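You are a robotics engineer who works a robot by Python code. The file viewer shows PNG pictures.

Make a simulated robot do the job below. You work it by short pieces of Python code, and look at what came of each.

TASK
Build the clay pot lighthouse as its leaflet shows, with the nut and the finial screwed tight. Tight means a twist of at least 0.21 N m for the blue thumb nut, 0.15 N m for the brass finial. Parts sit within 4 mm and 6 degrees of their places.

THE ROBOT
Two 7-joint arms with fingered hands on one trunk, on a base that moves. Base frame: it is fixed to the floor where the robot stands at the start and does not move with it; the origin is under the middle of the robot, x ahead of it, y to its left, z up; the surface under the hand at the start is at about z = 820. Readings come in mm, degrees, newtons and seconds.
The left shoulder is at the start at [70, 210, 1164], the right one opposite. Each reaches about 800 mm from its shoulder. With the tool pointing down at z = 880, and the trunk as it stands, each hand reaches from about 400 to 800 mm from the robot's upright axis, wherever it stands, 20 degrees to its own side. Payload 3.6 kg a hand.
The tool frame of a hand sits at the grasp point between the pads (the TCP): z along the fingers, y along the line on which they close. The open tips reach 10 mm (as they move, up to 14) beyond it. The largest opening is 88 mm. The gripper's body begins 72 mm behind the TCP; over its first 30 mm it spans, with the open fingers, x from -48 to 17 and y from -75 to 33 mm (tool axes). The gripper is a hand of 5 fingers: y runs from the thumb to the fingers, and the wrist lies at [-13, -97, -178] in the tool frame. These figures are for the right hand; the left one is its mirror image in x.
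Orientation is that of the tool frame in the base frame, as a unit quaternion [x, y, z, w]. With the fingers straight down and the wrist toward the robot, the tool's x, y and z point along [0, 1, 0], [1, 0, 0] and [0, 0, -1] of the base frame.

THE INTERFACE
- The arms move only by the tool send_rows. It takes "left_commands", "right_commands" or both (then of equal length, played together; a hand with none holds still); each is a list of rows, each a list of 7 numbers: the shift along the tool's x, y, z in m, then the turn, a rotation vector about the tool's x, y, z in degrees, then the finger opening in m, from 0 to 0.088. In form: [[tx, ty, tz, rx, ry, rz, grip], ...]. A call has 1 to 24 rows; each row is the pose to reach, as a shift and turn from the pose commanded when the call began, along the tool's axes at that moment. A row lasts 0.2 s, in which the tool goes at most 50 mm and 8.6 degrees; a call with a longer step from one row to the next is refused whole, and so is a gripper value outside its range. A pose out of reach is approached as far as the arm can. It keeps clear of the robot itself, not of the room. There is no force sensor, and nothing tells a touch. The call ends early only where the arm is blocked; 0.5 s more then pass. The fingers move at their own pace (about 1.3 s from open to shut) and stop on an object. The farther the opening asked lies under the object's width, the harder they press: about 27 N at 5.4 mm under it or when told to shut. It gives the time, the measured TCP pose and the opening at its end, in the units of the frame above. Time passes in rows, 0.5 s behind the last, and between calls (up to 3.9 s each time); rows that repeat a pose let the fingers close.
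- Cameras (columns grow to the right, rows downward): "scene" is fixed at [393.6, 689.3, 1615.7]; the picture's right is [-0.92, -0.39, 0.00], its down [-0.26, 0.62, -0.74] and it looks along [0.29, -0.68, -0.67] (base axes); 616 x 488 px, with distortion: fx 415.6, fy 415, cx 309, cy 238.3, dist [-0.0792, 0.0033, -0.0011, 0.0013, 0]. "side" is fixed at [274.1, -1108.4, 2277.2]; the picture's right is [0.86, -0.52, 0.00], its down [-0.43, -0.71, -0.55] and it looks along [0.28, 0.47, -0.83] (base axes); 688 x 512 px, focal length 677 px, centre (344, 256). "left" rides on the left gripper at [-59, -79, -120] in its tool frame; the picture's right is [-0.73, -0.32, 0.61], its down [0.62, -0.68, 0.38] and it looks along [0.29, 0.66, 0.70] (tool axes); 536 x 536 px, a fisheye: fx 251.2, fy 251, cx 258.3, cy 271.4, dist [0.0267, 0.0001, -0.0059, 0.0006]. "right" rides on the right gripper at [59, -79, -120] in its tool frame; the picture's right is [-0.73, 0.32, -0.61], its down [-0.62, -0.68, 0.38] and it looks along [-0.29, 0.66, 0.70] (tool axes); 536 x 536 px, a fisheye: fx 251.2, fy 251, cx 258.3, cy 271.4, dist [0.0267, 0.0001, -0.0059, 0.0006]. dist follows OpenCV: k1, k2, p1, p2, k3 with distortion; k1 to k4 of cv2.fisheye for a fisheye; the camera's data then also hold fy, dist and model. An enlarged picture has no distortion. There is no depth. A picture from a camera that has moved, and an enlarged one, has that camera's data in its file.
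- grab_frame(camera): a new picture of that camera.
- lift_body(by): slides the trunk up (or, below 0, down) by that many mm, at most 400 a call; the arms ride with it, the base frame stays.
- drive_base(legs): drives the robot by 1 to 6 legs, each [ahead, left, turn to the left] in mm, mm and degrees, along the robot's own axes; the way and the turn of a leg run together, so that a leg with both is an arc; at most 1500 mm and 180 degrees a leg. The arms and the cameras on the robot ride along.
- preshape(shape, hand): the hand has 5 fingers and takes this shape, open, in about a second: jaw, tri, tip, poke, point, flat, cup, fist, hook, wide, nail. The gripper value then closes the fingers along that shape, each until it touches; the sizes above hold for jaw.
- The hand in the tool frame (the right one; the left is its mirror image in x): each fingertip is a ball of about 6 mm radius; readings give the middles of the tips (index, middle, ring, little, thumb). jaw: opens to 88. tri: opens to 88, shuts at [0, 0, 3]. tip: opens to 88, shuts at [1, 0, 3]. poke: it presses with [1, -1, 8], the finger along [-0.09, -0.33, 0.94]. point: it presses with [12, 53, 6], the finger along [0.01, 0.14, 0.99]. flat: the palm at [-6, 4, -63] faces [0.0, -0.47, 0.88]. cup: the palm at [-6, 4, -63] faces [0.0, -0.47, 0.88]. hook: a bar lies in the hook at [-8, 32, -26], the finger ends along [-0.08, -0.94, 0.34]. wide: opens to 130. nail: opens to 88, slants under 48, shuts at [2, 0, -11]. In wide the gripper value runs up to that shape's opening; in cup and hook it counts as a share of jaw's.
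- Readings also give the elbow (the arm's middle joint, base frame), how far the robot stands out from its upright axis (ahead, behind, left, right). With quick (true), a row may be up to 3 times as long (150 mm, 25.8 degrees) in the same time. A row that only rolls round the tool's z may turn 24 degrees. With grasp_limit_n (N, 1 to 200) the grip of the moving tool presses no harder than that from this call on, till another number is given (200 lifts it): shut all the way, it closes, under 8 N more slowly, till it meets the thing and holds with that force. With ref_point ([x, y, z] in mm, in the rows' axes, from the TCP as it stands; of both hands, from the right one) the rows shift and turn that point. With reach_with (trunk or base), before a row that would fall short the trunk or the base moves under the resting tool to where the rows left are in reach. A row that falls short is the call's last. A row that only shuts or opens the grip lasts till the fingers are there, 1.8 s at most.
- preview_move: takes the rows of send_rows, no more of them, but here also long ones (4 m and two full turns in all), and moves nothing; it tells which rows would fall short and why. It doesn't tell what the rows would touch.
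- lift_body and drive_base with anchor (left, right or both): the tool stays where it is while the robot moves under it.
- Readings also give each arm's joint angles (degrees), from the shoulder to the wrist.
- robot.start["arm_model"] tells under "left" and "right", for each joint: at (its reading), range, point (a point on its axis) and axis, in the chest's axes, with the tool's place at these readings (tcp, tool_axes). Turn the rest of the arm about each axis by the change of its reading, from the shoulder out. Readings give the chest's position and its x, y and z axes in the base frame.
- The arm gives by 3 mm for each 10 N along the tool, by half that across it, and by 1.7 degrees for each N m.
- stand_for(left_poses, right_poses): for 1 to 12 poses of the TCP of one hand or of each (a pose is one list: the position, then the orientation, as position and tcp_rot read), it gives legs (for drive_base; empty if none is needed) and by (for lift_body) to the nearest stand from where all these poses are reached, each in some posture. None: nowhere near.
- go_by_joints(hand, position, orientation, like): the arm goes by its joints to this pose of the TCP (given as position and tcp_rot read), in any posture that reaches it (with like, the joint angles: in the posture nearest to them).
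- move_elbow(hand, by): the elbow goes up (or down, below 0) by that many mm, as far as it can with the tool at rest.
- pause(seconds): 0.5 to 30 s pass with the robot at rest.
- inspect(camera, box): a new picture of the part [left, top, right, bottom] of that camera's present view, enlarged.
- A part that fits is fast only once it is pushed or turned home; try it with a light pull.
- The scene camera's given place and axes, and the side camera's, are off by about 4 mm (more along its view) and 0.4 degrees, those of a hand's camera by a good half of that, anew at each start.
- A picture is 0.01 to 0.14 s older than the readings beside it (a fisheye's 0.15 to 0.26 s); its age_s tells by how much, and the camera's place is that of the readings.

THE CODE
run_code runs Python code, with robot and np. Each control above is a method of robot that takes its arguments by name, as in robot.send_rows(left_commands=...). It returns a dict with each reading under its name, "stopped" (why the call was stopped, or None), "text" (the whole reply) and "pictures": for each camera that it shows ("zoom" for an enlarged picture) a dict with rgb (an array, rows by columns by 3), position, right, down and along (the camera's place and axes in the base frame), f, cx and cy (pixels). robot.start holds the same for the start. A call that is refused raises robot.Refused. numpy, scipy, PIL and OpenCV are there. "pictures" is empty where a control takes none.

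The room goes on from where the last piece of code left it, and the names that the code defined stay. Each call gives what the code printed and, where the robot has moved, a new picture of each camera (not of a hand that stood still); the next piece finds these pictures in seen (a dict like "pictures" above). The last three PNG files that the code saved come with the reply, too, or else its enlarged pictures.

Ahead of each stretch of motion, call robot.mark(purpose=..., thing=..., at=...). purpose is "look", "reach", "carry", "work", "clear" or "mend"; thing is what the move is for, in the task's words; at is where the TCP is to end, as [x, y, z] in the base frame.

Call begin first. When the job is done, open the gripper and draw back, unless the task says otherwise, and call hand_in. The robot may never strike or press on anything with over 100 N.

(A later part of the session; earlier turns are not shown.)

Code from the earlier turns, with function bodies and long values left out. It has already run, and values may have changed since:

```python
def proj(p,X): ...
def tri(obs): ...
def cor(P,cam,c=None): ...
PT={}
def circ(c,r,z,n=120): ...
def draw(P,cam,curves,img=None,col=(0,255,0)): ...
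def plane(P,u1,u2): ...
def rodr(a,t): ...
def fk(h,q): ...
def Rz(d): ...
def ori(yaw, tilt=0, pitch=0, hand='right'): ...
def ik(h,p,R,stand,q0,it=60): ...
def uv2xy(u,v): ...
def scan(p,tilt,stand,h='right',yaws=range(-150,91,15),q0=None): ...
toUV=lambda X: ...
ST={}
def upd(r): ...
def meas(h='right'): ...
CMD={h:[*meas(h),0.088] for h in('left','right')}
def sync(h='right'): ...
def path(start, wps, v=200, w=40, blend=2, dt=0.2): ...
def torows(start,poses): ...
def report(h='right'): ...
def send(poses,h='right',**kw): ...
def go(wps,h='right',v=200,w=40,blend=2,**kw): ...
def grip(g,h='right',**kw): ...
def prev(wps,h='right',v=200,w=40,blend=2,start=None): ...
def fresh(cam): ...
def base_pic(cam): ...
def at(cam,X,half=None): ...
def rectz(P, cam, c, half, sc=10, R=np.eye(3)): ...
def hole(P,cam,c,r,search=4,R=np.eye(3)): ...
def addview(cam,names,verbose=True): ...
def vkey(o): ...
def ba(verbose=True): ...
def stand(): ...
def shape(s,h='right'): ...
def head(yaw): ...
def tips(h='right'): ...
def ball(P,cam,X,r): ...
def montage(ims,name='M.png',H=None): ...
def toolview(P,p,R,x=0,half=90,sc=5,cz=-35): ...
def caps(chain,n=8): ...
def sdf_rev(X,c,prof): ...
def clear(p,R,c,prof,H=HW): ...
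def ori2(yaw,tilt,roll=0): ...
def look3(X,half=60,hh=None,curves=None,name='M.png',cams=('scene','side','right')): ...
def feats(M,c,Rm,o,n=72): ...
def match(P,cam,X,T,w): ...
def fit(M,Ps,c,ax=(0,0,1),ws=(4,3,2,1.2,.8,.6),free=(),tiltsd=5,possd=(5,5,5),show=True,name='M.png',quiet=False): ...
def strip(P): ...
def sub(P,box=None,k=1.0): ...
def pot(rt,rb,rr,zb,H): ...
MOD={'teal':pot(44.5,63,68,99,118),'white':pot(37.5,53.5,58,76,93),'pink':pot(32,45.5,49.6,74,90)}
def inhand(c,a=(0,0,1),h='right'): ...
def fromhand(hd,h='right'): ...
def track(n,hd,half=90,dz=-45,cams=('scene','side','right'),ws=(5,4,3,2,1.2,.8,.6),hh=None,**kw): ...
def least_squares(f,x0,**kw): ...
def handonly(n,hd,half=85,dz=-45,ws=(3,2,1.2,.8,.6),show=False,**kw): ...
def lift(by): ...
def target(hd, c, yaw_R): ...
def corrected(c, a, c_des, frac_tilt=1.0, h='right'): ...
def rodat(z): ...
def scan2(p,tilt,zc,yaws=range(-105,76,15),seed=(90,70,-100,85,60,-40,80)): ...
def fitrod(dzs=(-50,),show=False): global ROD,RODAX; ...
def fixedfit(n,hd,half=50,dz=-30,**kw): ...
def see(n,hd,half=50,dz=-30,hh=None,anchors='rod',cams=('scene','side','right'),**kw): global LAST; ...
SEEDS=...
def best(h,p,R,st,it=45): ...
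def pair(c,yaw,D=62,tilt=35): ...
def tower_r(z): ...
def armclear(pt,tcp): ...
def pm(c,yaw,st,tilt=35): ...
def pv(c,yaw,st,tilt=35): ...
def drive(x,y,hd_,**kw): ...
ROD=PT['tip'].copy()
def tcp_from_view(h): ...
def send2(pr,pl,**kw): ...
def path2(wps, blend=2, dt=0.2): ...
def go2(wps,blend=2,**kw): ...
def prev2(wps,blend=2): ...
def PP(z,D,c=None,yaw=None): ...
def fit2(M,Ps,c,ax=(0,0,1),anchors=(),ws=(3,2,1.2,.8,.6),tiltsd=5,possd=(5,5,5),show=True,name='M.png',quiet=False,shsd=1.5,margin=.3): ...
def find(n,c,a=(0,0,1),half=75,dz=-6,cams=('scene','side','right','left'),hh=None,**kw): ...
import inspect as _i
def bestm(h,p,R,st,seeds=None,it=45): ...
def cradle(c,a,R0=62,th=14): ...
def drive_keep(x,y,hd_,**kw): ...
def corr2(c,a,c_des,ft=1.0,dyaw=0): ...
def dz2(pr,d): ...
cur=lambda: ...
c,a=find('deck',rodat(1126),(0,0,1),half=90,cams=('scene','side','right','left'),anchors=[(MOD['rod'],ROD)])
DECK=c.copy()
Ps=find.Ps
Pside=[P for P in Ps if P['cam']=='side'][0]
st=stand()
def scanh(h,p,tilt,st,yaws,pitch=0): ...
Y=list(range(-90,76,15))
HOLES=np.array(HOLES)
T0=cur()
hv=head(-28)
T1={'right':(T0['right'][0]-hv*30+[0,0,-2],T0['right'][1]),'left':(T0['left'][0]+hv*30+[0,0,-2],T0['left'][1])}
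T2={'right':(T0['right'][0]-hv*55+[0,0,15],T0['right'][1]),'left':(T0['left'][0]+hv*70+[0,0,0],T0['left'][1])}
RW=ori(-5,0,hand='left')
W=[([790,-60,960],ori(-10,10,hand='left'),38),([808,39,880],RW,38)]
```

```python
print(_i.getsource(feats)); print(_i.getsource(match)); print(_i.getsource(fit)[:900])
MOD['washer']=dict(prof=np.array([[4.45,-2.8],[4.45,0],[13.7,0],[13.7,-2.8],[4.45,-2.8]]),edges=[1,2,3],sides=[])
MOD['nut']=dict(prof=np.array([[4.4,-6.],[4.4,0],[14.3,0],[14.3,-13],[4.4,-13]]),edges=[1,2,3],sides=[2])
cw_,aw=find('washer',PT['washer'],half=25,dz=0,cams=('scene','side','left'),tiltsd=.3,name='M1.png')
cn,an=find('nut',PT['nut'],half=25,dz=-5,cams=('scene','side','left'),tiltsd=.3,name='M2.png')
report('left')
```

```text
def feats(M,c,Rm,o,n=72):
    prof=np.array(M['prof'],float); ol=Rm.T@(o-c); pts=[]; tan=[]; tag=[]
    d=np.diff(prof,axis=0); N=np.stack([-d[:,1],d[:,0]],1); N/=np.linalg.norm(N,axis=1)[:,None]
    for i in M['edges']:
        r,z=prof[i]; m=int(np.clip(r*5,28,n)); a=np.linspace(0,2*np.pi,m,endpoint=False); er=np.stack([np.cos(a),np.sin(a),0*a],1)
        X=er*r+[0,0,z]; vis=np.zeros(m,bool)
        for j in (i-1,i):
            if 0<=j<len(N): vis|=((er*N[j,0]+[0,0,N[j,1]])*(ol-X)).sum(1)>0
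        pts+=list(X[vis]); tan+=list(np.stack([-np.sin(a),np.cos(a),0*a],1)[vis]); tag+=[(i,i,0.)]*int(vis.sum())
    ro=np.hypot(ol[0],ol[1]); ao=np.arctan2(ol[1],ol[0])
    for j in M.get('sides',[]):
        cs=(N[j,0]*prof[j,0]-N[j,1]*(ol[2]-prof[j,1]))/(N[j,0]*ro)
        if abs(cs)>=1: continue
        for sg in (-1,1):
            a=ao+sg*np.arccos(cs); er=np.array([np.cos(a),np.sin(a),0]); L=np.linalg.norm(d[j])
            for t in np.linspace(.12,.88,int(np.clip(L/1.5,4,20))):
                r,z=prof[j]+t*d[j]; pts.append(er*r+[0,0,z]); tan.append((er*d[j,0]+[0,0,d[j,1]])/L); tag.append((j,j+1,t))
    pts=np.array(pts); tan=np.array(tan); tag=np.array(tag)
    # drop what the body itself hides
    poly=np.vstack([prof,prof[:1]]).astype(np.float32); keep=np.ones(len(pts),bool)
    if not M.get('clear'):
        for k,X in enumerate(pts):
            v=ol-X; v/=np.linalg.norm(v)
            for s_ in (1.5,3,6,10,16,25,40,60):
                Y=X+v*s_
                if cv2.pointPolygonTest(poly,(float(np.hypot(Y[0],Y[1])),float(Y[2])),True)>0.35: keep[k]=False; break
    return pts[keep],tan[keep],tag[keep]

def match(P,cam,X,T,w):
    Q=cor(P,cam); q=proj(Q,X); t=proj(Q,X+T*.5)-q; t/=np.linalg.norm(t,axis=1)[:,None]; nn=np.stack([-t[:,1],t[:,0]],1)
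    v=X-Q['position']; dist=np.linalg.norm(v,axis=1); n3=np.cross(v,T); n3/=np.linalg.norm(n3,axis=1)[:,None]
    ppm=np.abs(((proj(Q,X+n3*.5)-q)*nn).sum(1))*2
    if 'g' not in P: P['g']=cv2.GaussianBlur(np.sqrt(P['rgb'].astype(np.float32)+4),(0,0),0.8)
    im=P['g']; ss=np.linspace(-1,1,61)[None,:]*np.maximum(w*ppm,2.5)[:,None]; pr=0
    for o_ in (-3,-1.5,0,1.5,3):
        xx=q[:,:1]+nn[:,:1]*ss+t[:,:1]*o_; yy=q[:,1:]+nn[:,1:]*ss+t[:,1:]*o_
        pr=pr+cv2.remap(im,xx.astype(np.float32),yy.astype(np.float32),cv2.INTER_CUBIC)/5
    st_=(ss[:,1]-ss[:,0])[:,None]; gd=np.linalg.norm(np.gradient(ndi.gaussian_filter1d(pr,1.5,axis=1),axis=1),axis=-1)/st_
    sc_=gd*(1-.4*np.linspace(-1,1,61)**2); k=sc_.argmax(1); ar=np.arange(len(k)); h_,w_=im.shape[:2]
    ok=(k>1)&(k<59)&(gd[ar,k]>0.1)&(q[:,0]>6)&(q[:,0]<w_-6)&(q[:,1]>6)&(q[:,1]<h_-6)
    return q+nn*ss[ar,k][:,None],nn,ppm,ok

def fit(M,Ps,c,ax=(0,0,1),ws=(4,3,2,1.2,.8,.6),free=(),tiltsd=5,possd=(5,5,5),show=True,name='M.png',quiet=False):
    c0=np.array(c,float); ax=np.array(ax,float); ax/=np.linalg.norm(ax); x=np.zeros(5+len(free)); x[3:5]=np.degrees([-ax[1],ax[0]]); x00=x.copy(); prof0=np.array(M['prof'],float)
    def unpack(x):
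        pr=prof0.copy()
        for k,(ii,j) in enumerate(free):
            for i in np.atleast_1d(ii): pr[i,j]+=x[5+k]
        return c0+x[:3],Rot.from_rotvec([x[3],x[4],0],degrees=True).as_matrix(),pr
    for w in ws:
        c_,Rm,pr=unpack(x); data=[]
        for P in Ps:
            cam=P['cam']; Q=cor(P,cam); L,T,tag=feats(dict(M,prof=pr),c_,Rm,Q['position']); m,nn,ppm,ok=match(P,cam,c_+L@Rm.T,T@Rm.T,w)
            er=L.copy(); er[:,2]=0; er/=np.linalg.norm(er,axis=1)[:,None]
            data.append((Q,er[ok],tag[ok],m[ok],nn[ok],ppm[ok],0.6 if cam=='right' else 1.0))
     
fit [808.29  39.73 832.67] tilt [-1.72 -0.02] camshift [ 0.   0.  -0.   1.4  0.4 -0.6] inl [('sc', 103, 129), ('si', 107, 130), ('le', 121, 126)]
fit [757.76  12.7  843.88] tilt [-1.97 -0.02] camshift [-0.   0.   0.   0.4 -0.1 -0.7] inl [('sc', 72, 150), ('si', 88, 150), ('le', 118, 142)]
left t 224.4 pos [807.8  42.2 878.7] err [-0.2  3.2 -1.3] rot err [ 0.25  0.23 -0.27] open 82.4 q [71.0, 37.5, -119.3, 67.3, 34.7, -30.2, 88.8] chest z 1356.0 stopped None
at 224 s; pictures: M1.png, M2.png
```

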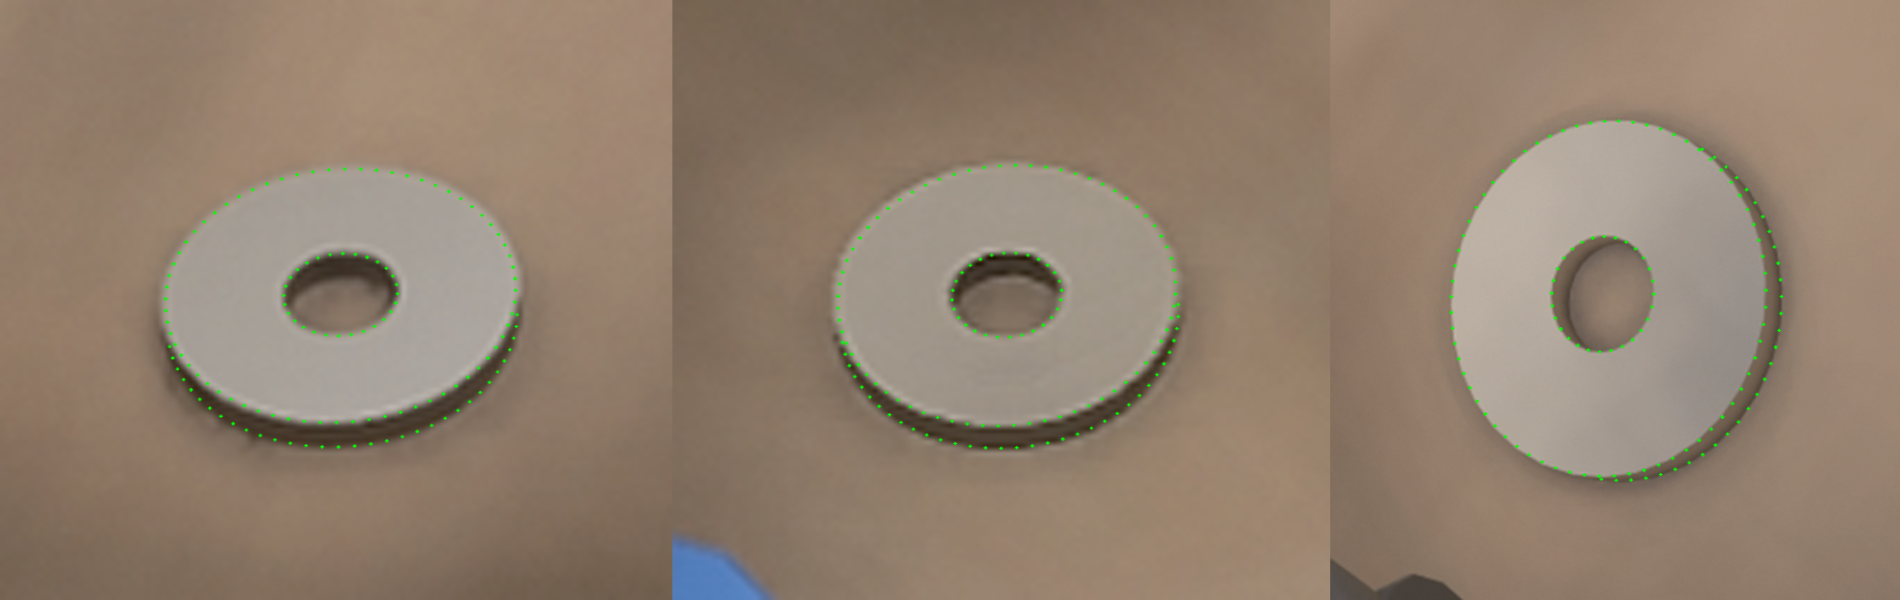

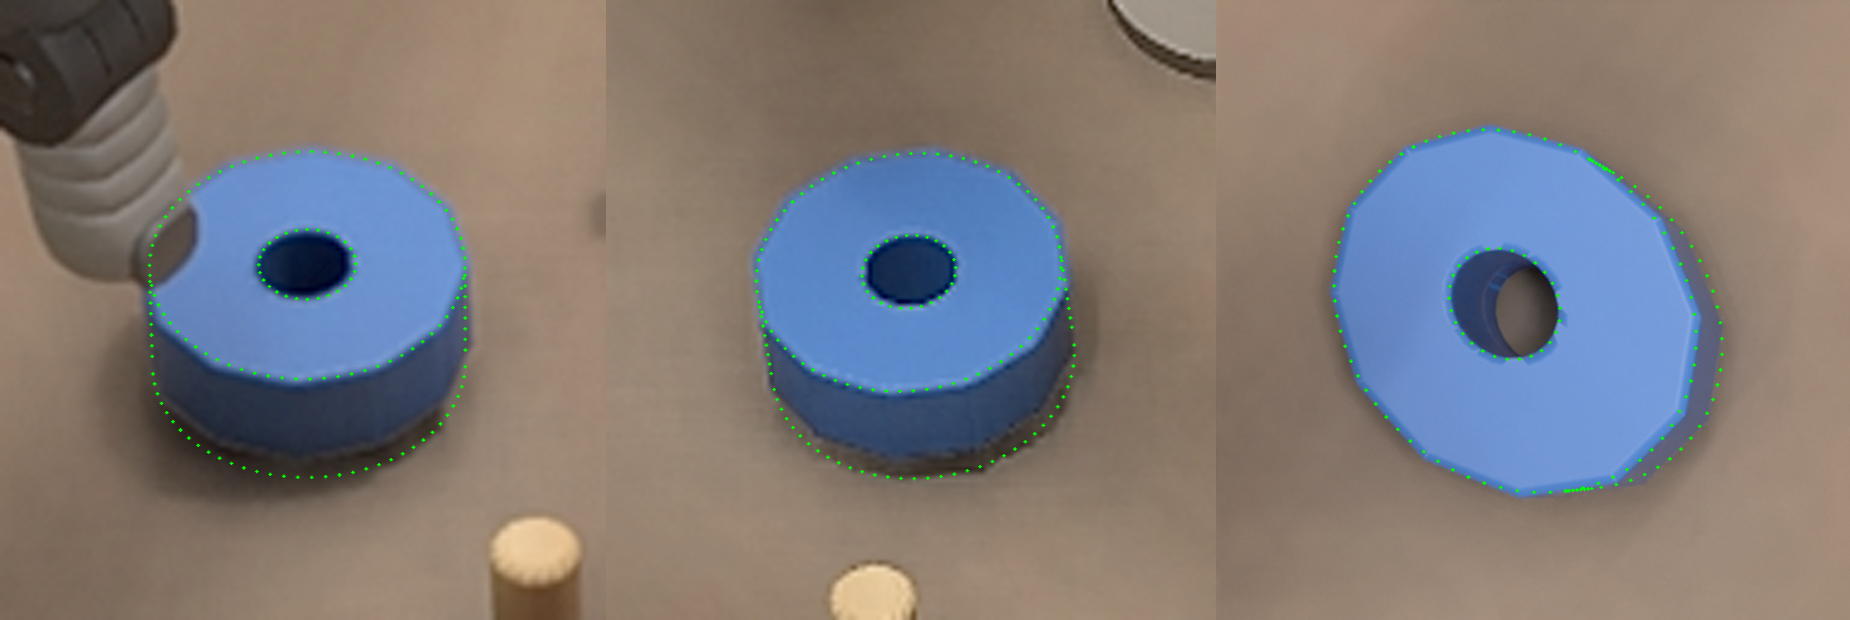

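```python
MOD['nut']=dict(prof=np.array([[4.2,-6.],[4.2,0],[14.5,0],[14.5,-10],[4.2,-10]]),edges=[1,2,3],sides=[2])
PT['washer']=cw_; PT['nut']=cn
CMD['left'][0]=CMD['left'][0]+[0,2.8,-1]
robot.mark(purpose='reach',thing='washer',at=[808,40,833])
go([([808.3,39.7,858],RW,38,30),([808.3,39.7,846],RW,38,40)],'left')
print(ST['left_fingertips']); print(tips('left')[[0,4]])
P=at('left',PT['washer']+[0,0,8],50); Q=at('side',PT['washer']+[0,0,8],50); S=at('scene',PT['washer']+[0,0,8],50); montage([P['rgb'],Q['rgb'],S['rgb']],H=620)
```

```text
left t 226.6 pos [809.4  39.6 847.6] err [ 1.1 -0.1  1.6] rot err [ 0.25  0.23 -0.27] open 38.2 q [65.7, 33.2, -117.9, 58.5, 33.6, -26.5, 89.1] chest z 1356.0 stopped None
[[-1.3, 24.8, -10.6], [6.7, -2.6, -40.4], [21.7, -6.3, -45.5], [31.0, -7.3, -51.7], [-0.6, -24.1, -10.6]]
[[834.01852668  35.98191214 858.08463564]
 [785.38975696  41.16790743 858.30419989]]
at 227 s; pictures: scene, left, side, M.png
```

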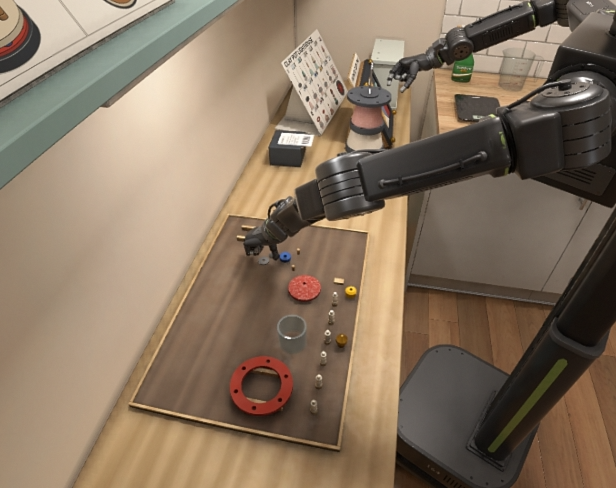

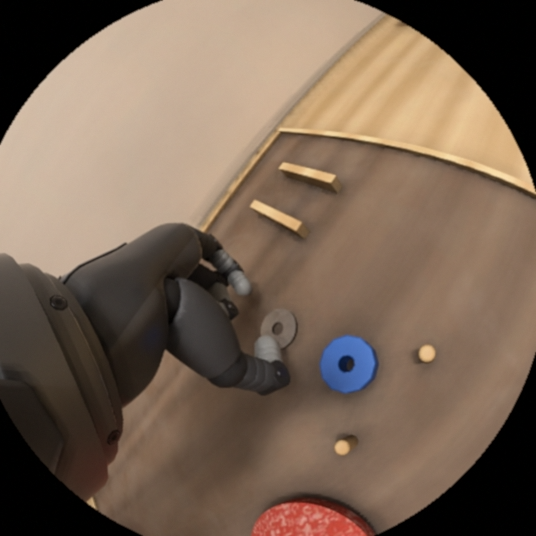

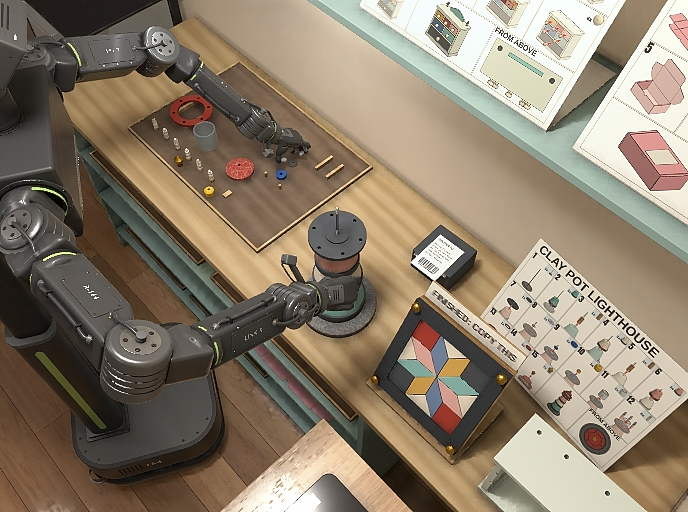

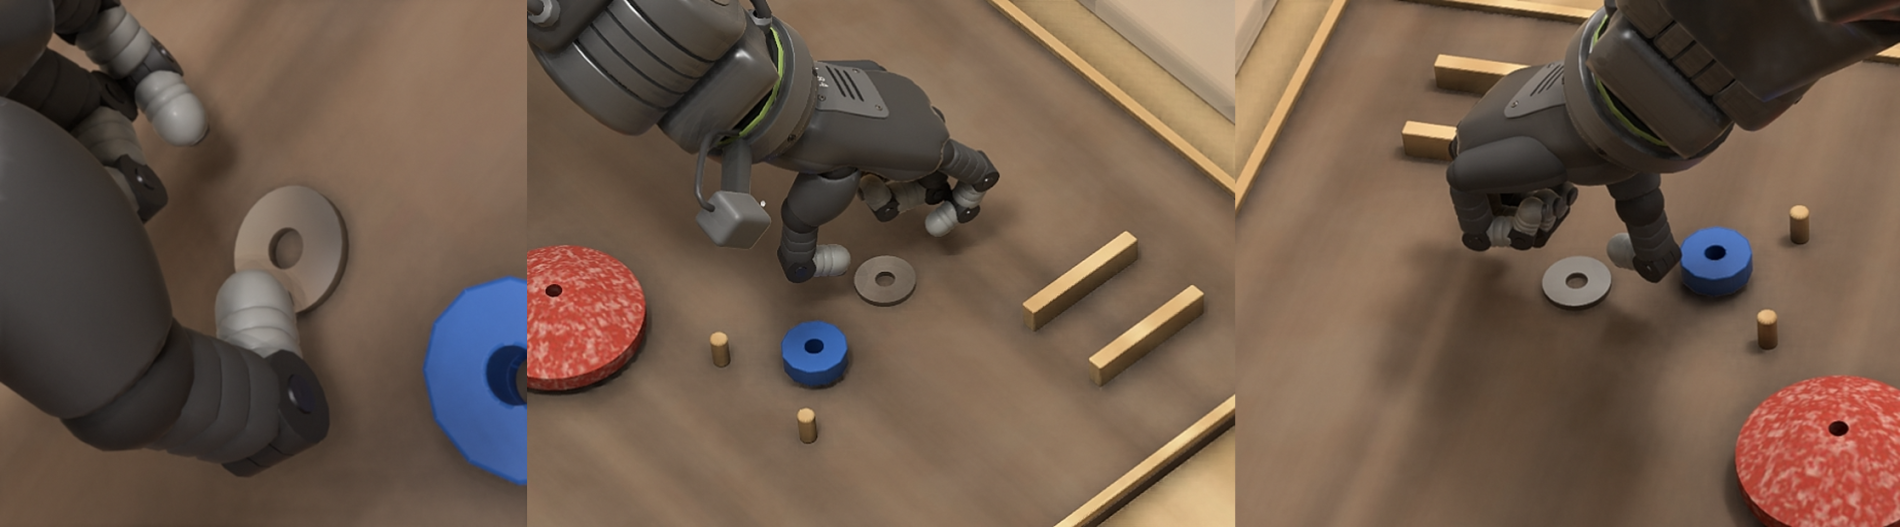

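```python
def ball(P,cam,X,r,n=40):
    o=cor(P,cam)['position']; v=X-o; v/=np.linalg.norm(v); e1=np.cross(v,[0,0,1.]); e1/=np.linalg.norm(e1); e2=np.cross(v,e1); a=np.linspace(0,2*np.pi,n)
    return X+r*(np.outer(np.cos(a),e1)+np.outer(np.sin(a),e2))
def showtips(h,X,half=40,cams=('scene','side'),extra=(),name='M.png',idx=(0,4)):
    T=CMD[h][0]+np.array(ST[h+'_fingertips'])@meas(h)[1].T; ims=[]
    for cam in cams:
        P=at(cam,X,half)
        if P is None: continue
        Q=cor(P,cam); q=proj(Q,X)[0]; w=half/np.linalg.norm(X-Q['position'])*P['f']
        S=sub(P,[q[0]-w,q[1]-w,q[0]+w,q[1]+w]); S=sub(S,None,620/S['rgb'].shape[0])
        ims.append(draw(S,cam,[ball(S,cam,T[i],6) for i in idx]+list(extra)))
    montage(ims,name)
showtips('left',PT['washer']+[0,0,18],48,('scene','side','left'))
```

```text
at 227 s; pictures: M.png
```

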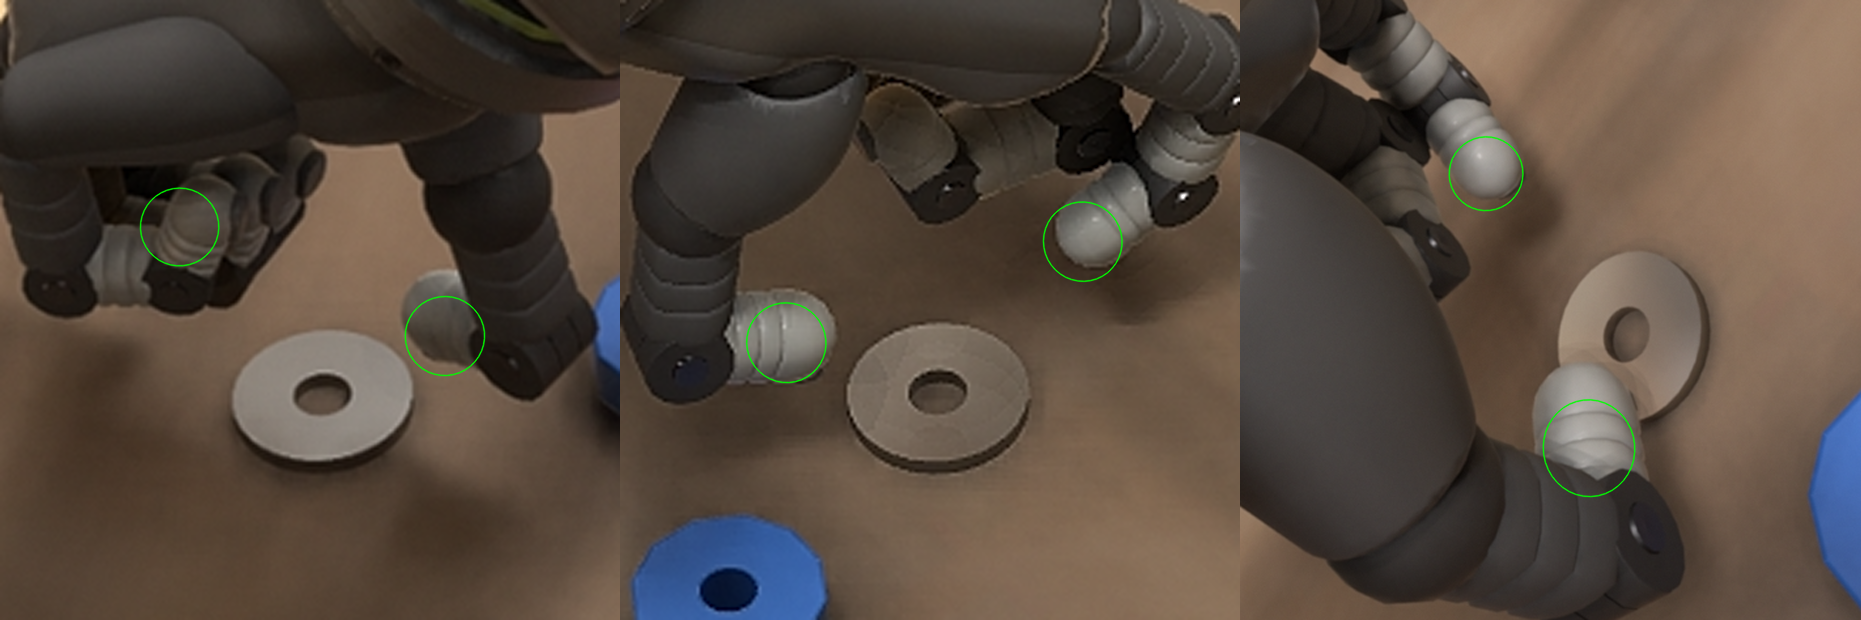

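```python
go([([808.0,40.6,832],RW,38,50),([808.0,40.6,823.3],RW,38,25)],'left',blend=1)
grip(0,'left',grasp_limit_n=5)
print(ST['left_fingertips'])
showtips('left',PT['washer']+[0,0,5],40,('scene','side','left'))
```

```text
left t 228.2 pos [808.1  39.9 824.6] err [ 0.1 -0.7  1.3] rot err [ 0.25  0.07 -0.35] open 39.0 q [63.1, 29.9, -119.4, 52.0, 33.2, -22.9, 91.0] chest z 1354.7 stopped None
left t 229.8 pos [809.6  40.2 824. ] err [ 1.6 -0.4  0.7] rot err [ 0.25  0.07 -0.27] open 21.1 q [63.3, 29.9, -119.6, 52.1, 33.4, -22.9, 91.0] chest z 1354.8 stopped None
[[-2.8, 15.8, -10.0], [6.3, -2.4, -44.0], [20.6, -6.2, -50.5], [29.8, -6.4, -54.7], [-1.6, -19.6, -11.2]]
at 230 s; pictures: scene, left, side, M.png
```

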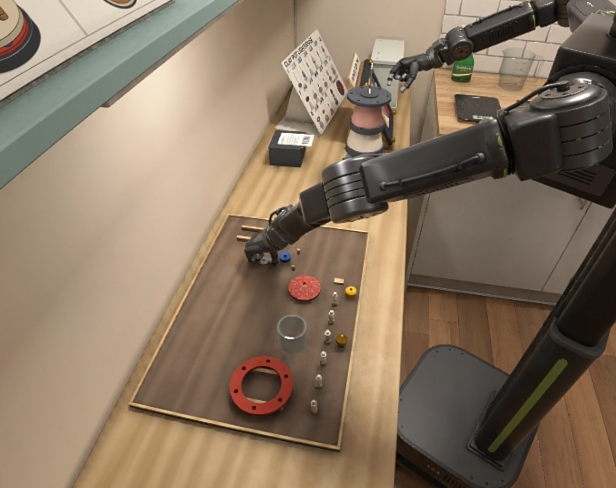

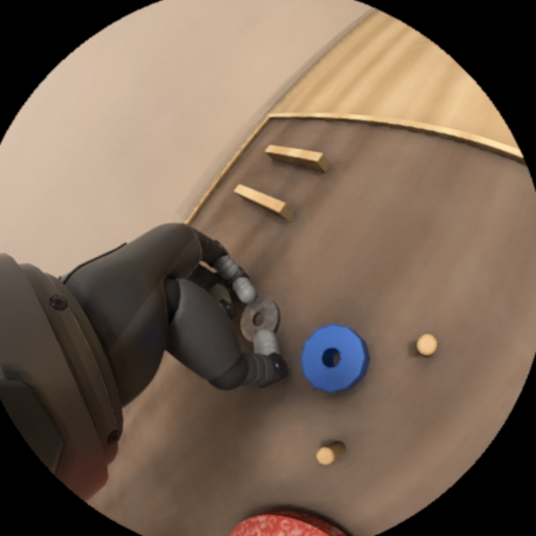

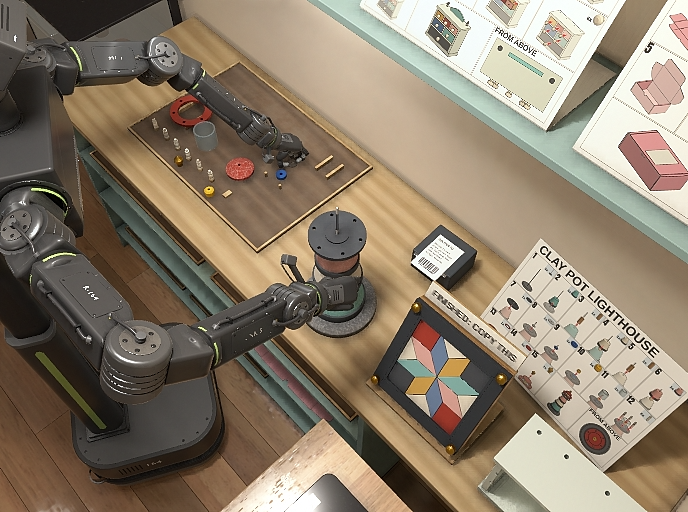

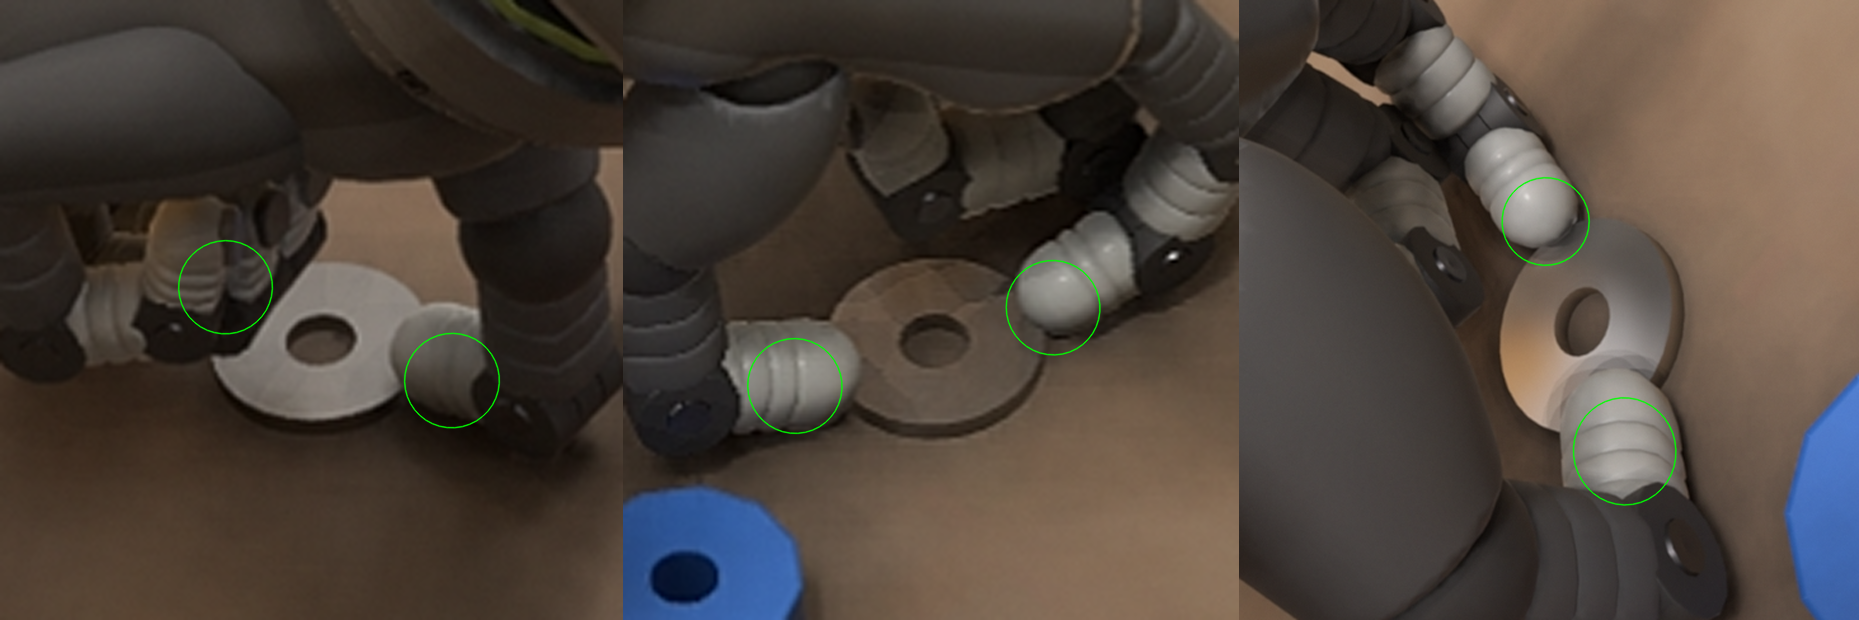

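```python
robot.mark(purpose='carry',thing='washer',at=[808,40,848])
p0=CMD['left'][0].copy()
send([(p0+[0,0,z],RW,0.) for z in (3,9,17,25)],'left')
print(ST['left_fingertips'])
showtips('left',PT['washer']+[0,0,18],45,('scene','side','left'))
```

```text
left t 231.1 pos [808.4  39.9 849.9] err [ 0.4 -0.7  1.6] rot err [ 0.32 -0.01 -0.11] open 20.1 q [66.8, 33.8, -119.1, 59.9, 33.4, -26.8, 90.2] chest z 1354.8 stopped None
[[-2.8, 15.8, -10.0], [7.0, -2.6, -48.3], [21.3, -5.1, -54.1], [30.3, -5.2, -58.0], [-1.6, -19.6, -11.2]]
at 231 s; pictures: scene, left, side, M.png
```

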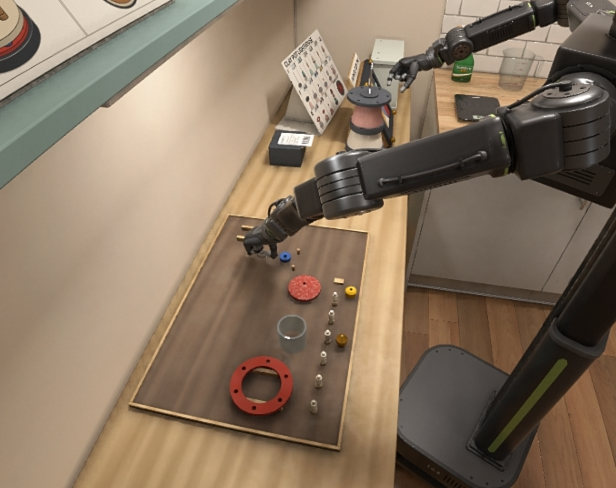

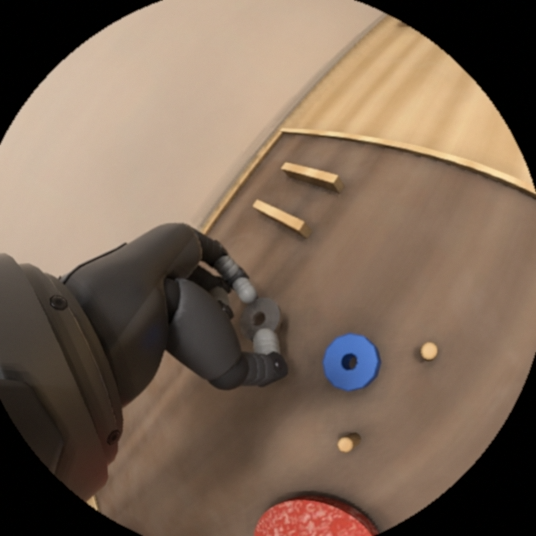

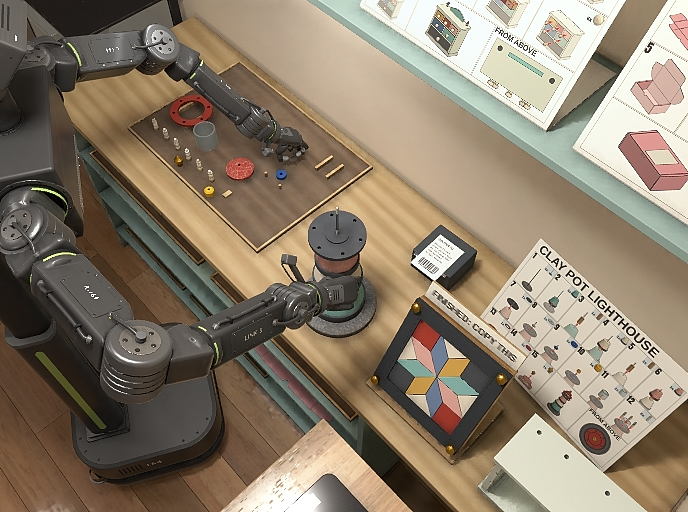

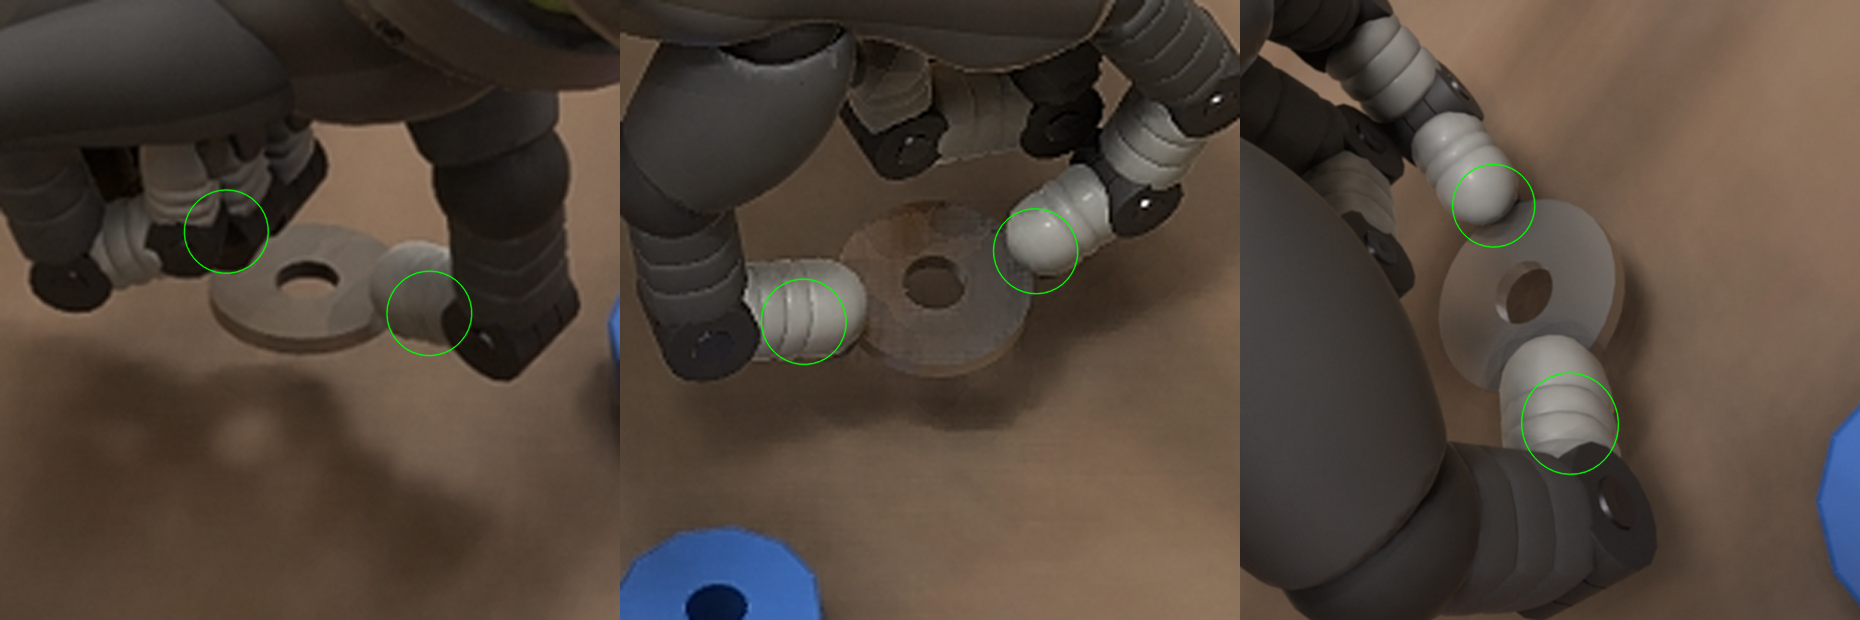

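```python
c,a=find('washer',PT['washer']+[-0.5,0,25],(0,-0.15,1),half=25,dz=0,cams=('scene','side','left'),tiltsd=15,ws=(2,1.5,1.2,.8,.6))
hw=inhand(c,a,'left'); print(hw)
```

```text
fit [808.79  39.54 856.87] tilt [ 0.43 -9.12] camshift [ 0.   0.  -0.   1.1  1.5 -2.6] inl [('sc', 93, 129), ('si', 84, 130), ('le', 101, 116)]
(array([-0.28959362,  0.41453353, -6.97535144]), array([-0.15233782,  0.02133335, -0.98809821]))
at 231 s; pictures: M.png
```

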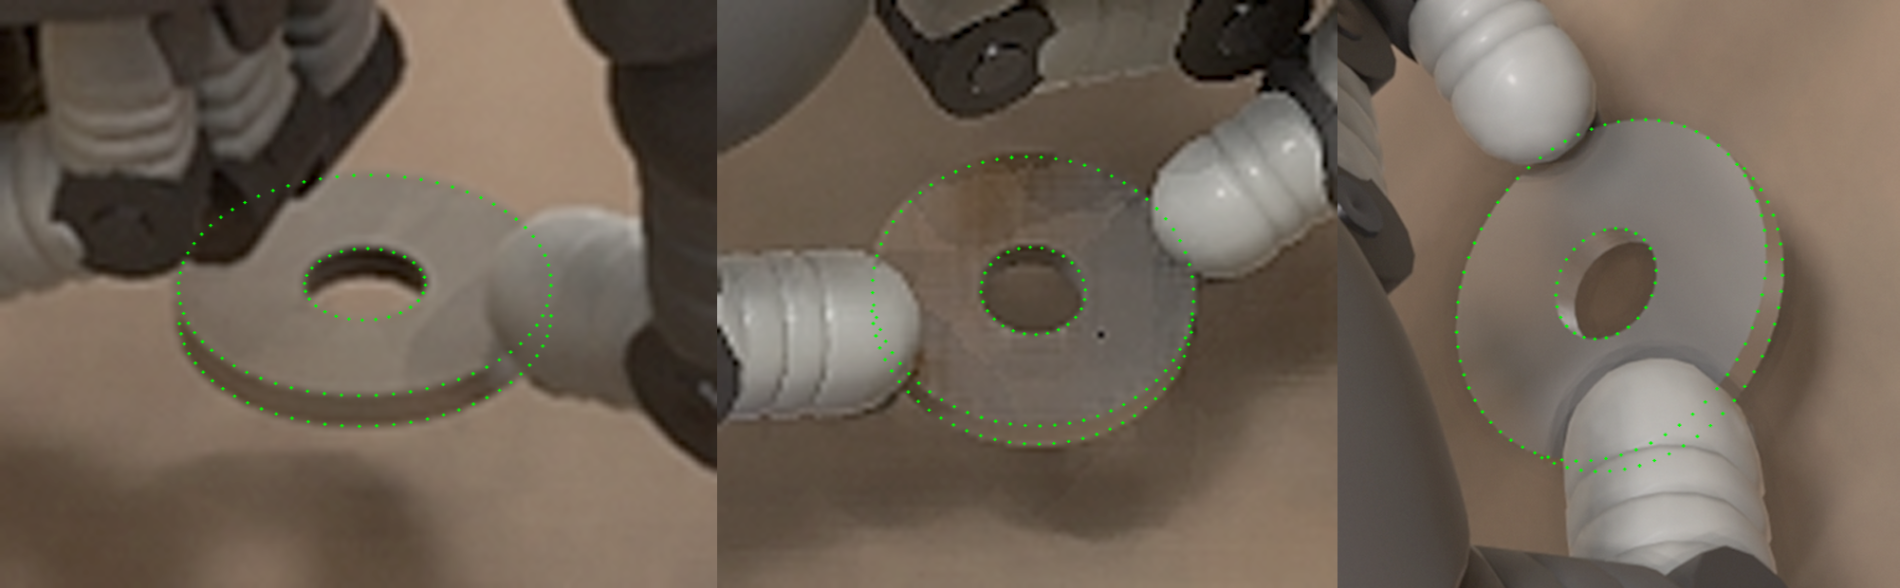

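```python
pW,RW2=target(hw,rodat(1223),ori(-45,10,hand='left'))
robot.mark(purpose='carry',thing='washer',at=[float(x) for x in pW])
W=[([800,20,930],None,0,150),([730,-270,1225],ori(-35,9,hand='left'),0),(pW+[10,30,8],RW2,0,150),(pW,RW2,0,80)]
prev(W,'left',v=220); go(W,'left',v=220,blend=3)
def seeh(n,hd,h,half=30,dz=0,cams=('scene','side','right','left'),anchors='rod',**kw):
    c,a=fromhand(hd,h); c,a=find(n,c,a,half=half,dz=dz,cams=cams,anchors=[(MOD['rod'],ROD)] if anchors=='rod' else anchors,**kw)
    print('  off rod',(c-ROD).round(2),'in tool',inhand(c,a,h)[0].round(1)); return c,a
c,a=seeh('washer',hw,'left',half=32,dz=-8,tiltsd=15)
```

```text
21 rows; every row is in reach
left fingertips at the last pose, as now bent (base frame): [[697.0, -424.0, 1225.0], [694.0, -400.0, 1261.0], [704.0, -389.0, 1265.0], [710.0, -381.0, 1267.0], [673.0, -399.0, 1225.0]]
left t 235.9 pos [ 685.2 -413.9 1213.8] err [-1.5 -3.4 -2.3] rot err [0.35 0.09 0.14] open 19.6 q [96.6, -6.3, -94.6, 56.4, 81.8, -53.5, 40.8] chest z 1354.5 stopped None
fit [ 686.39 -412.31 1219.63] tilt [-8.73 -4.7 ] camshift [ 0.1  0.3 -0.7  2.2 -0.4 -2.3] inl [('sc', 0, 0), ('si', 87, 123), ('ri', 114, 128), ('ri*', 58, 72), ('le', 94, 118), ('le*', 93, 108)]
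  off rod [-1.05 -2.18  8.45] in tool [ 1.1 -0.2 -6.1]
at 236 s; pictures: scene, left, side, M.png
```

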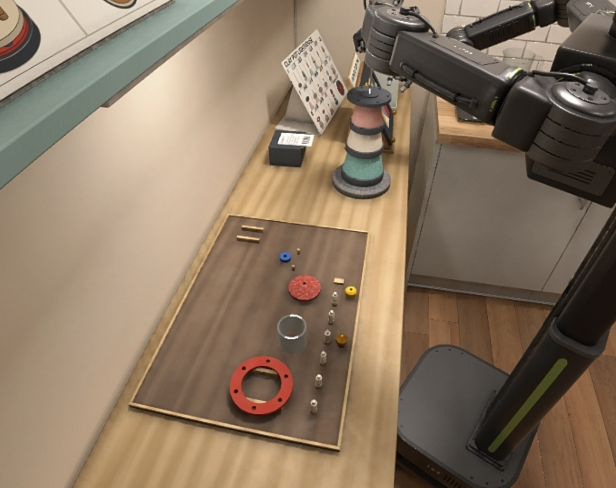

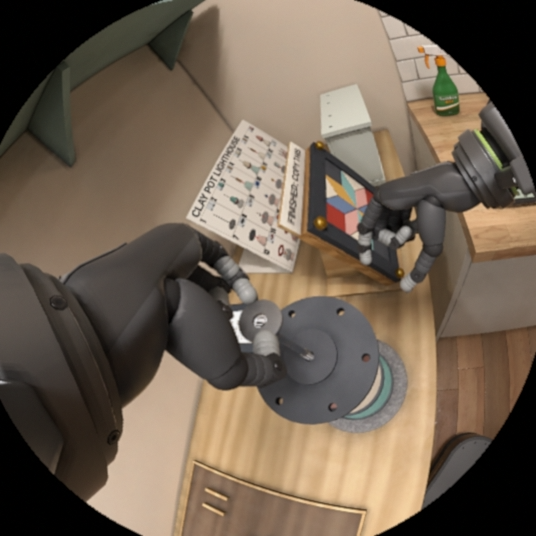

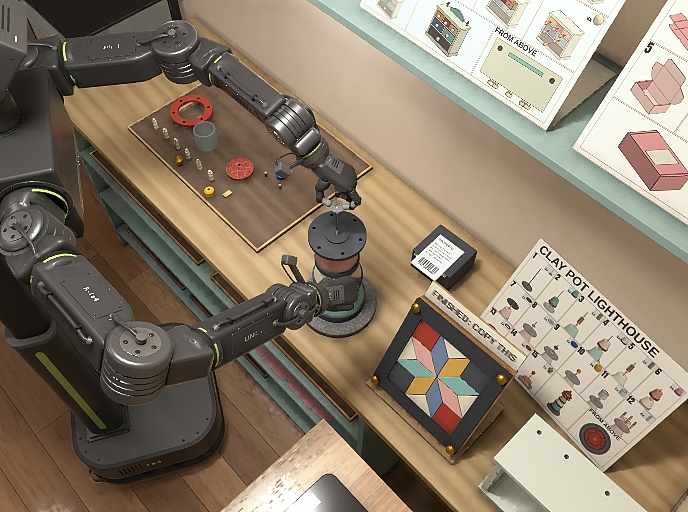

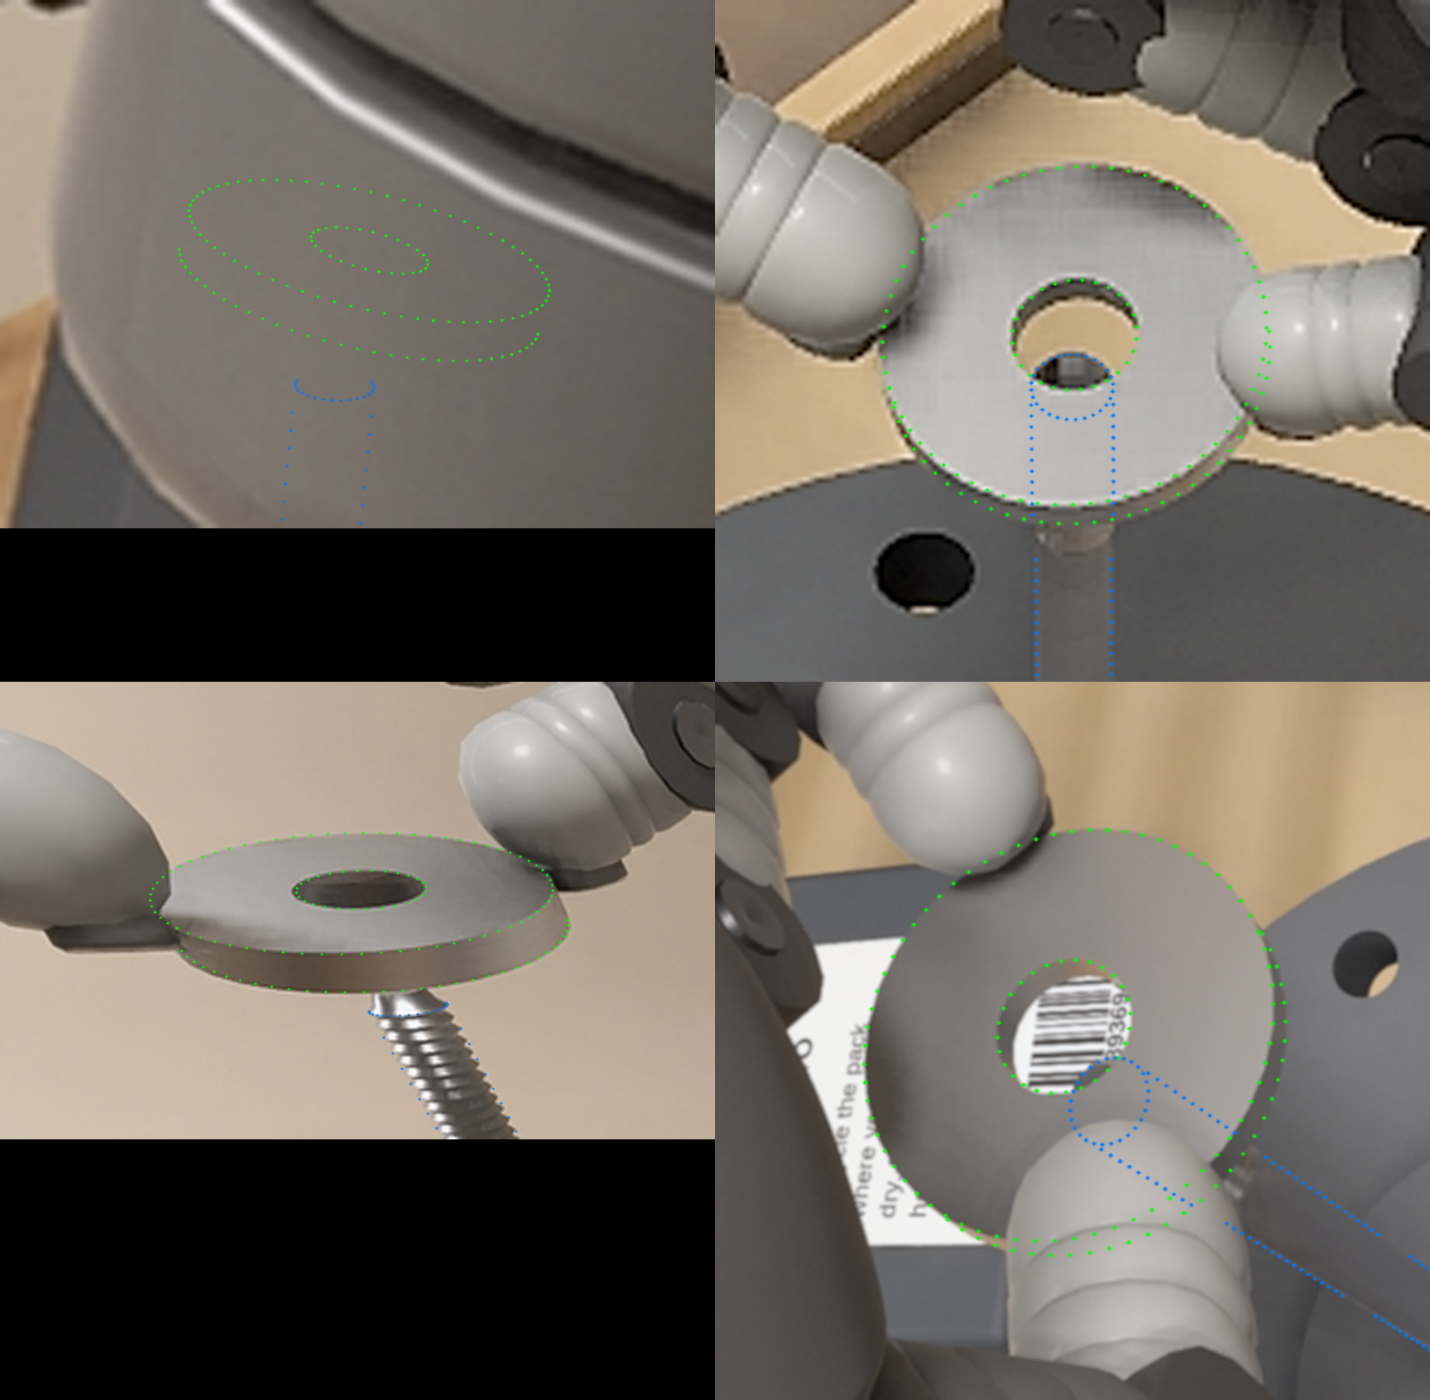

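```python
hw=inhand(c,a,'left')
p,R=corrected(c,a,rodat(1218),1.1,'left')
go([(p,R,0)],'left',v=40,w=25,blend=1)
c,a=seeh('washer',hw,'left',half=32,dz=-8,tiltsd=15,cams=('side','right','left'))
```

```text
left t 238.1 pos [ 685.7 -409.9 1213.7] err [-1.4 -1.3 -0.6] rot err [0.31 0.09 0.18] open 19.8 q [92.6, -4.1, -88.7, 53.5, 88.9, -53.3, 35.0] chest z 1354.5 stopped None
fit [ 688.11 -409.23 1219.5 ] tilt [ 2.05 -0.92] camshift [-0.1  0.1 -0.3  0.1 -1.5 -3. ] inl [('si', 89, 130), ('ri', 107, 128), ('ri*', 54, 74), ('le', 98, 116), ('le*', 75, 114)]
  off rod [0.67 0.9  8.31] in tool [ 0.1  1.  -6.2]
at 238 s; pictures: scene, left, side, M.png
```

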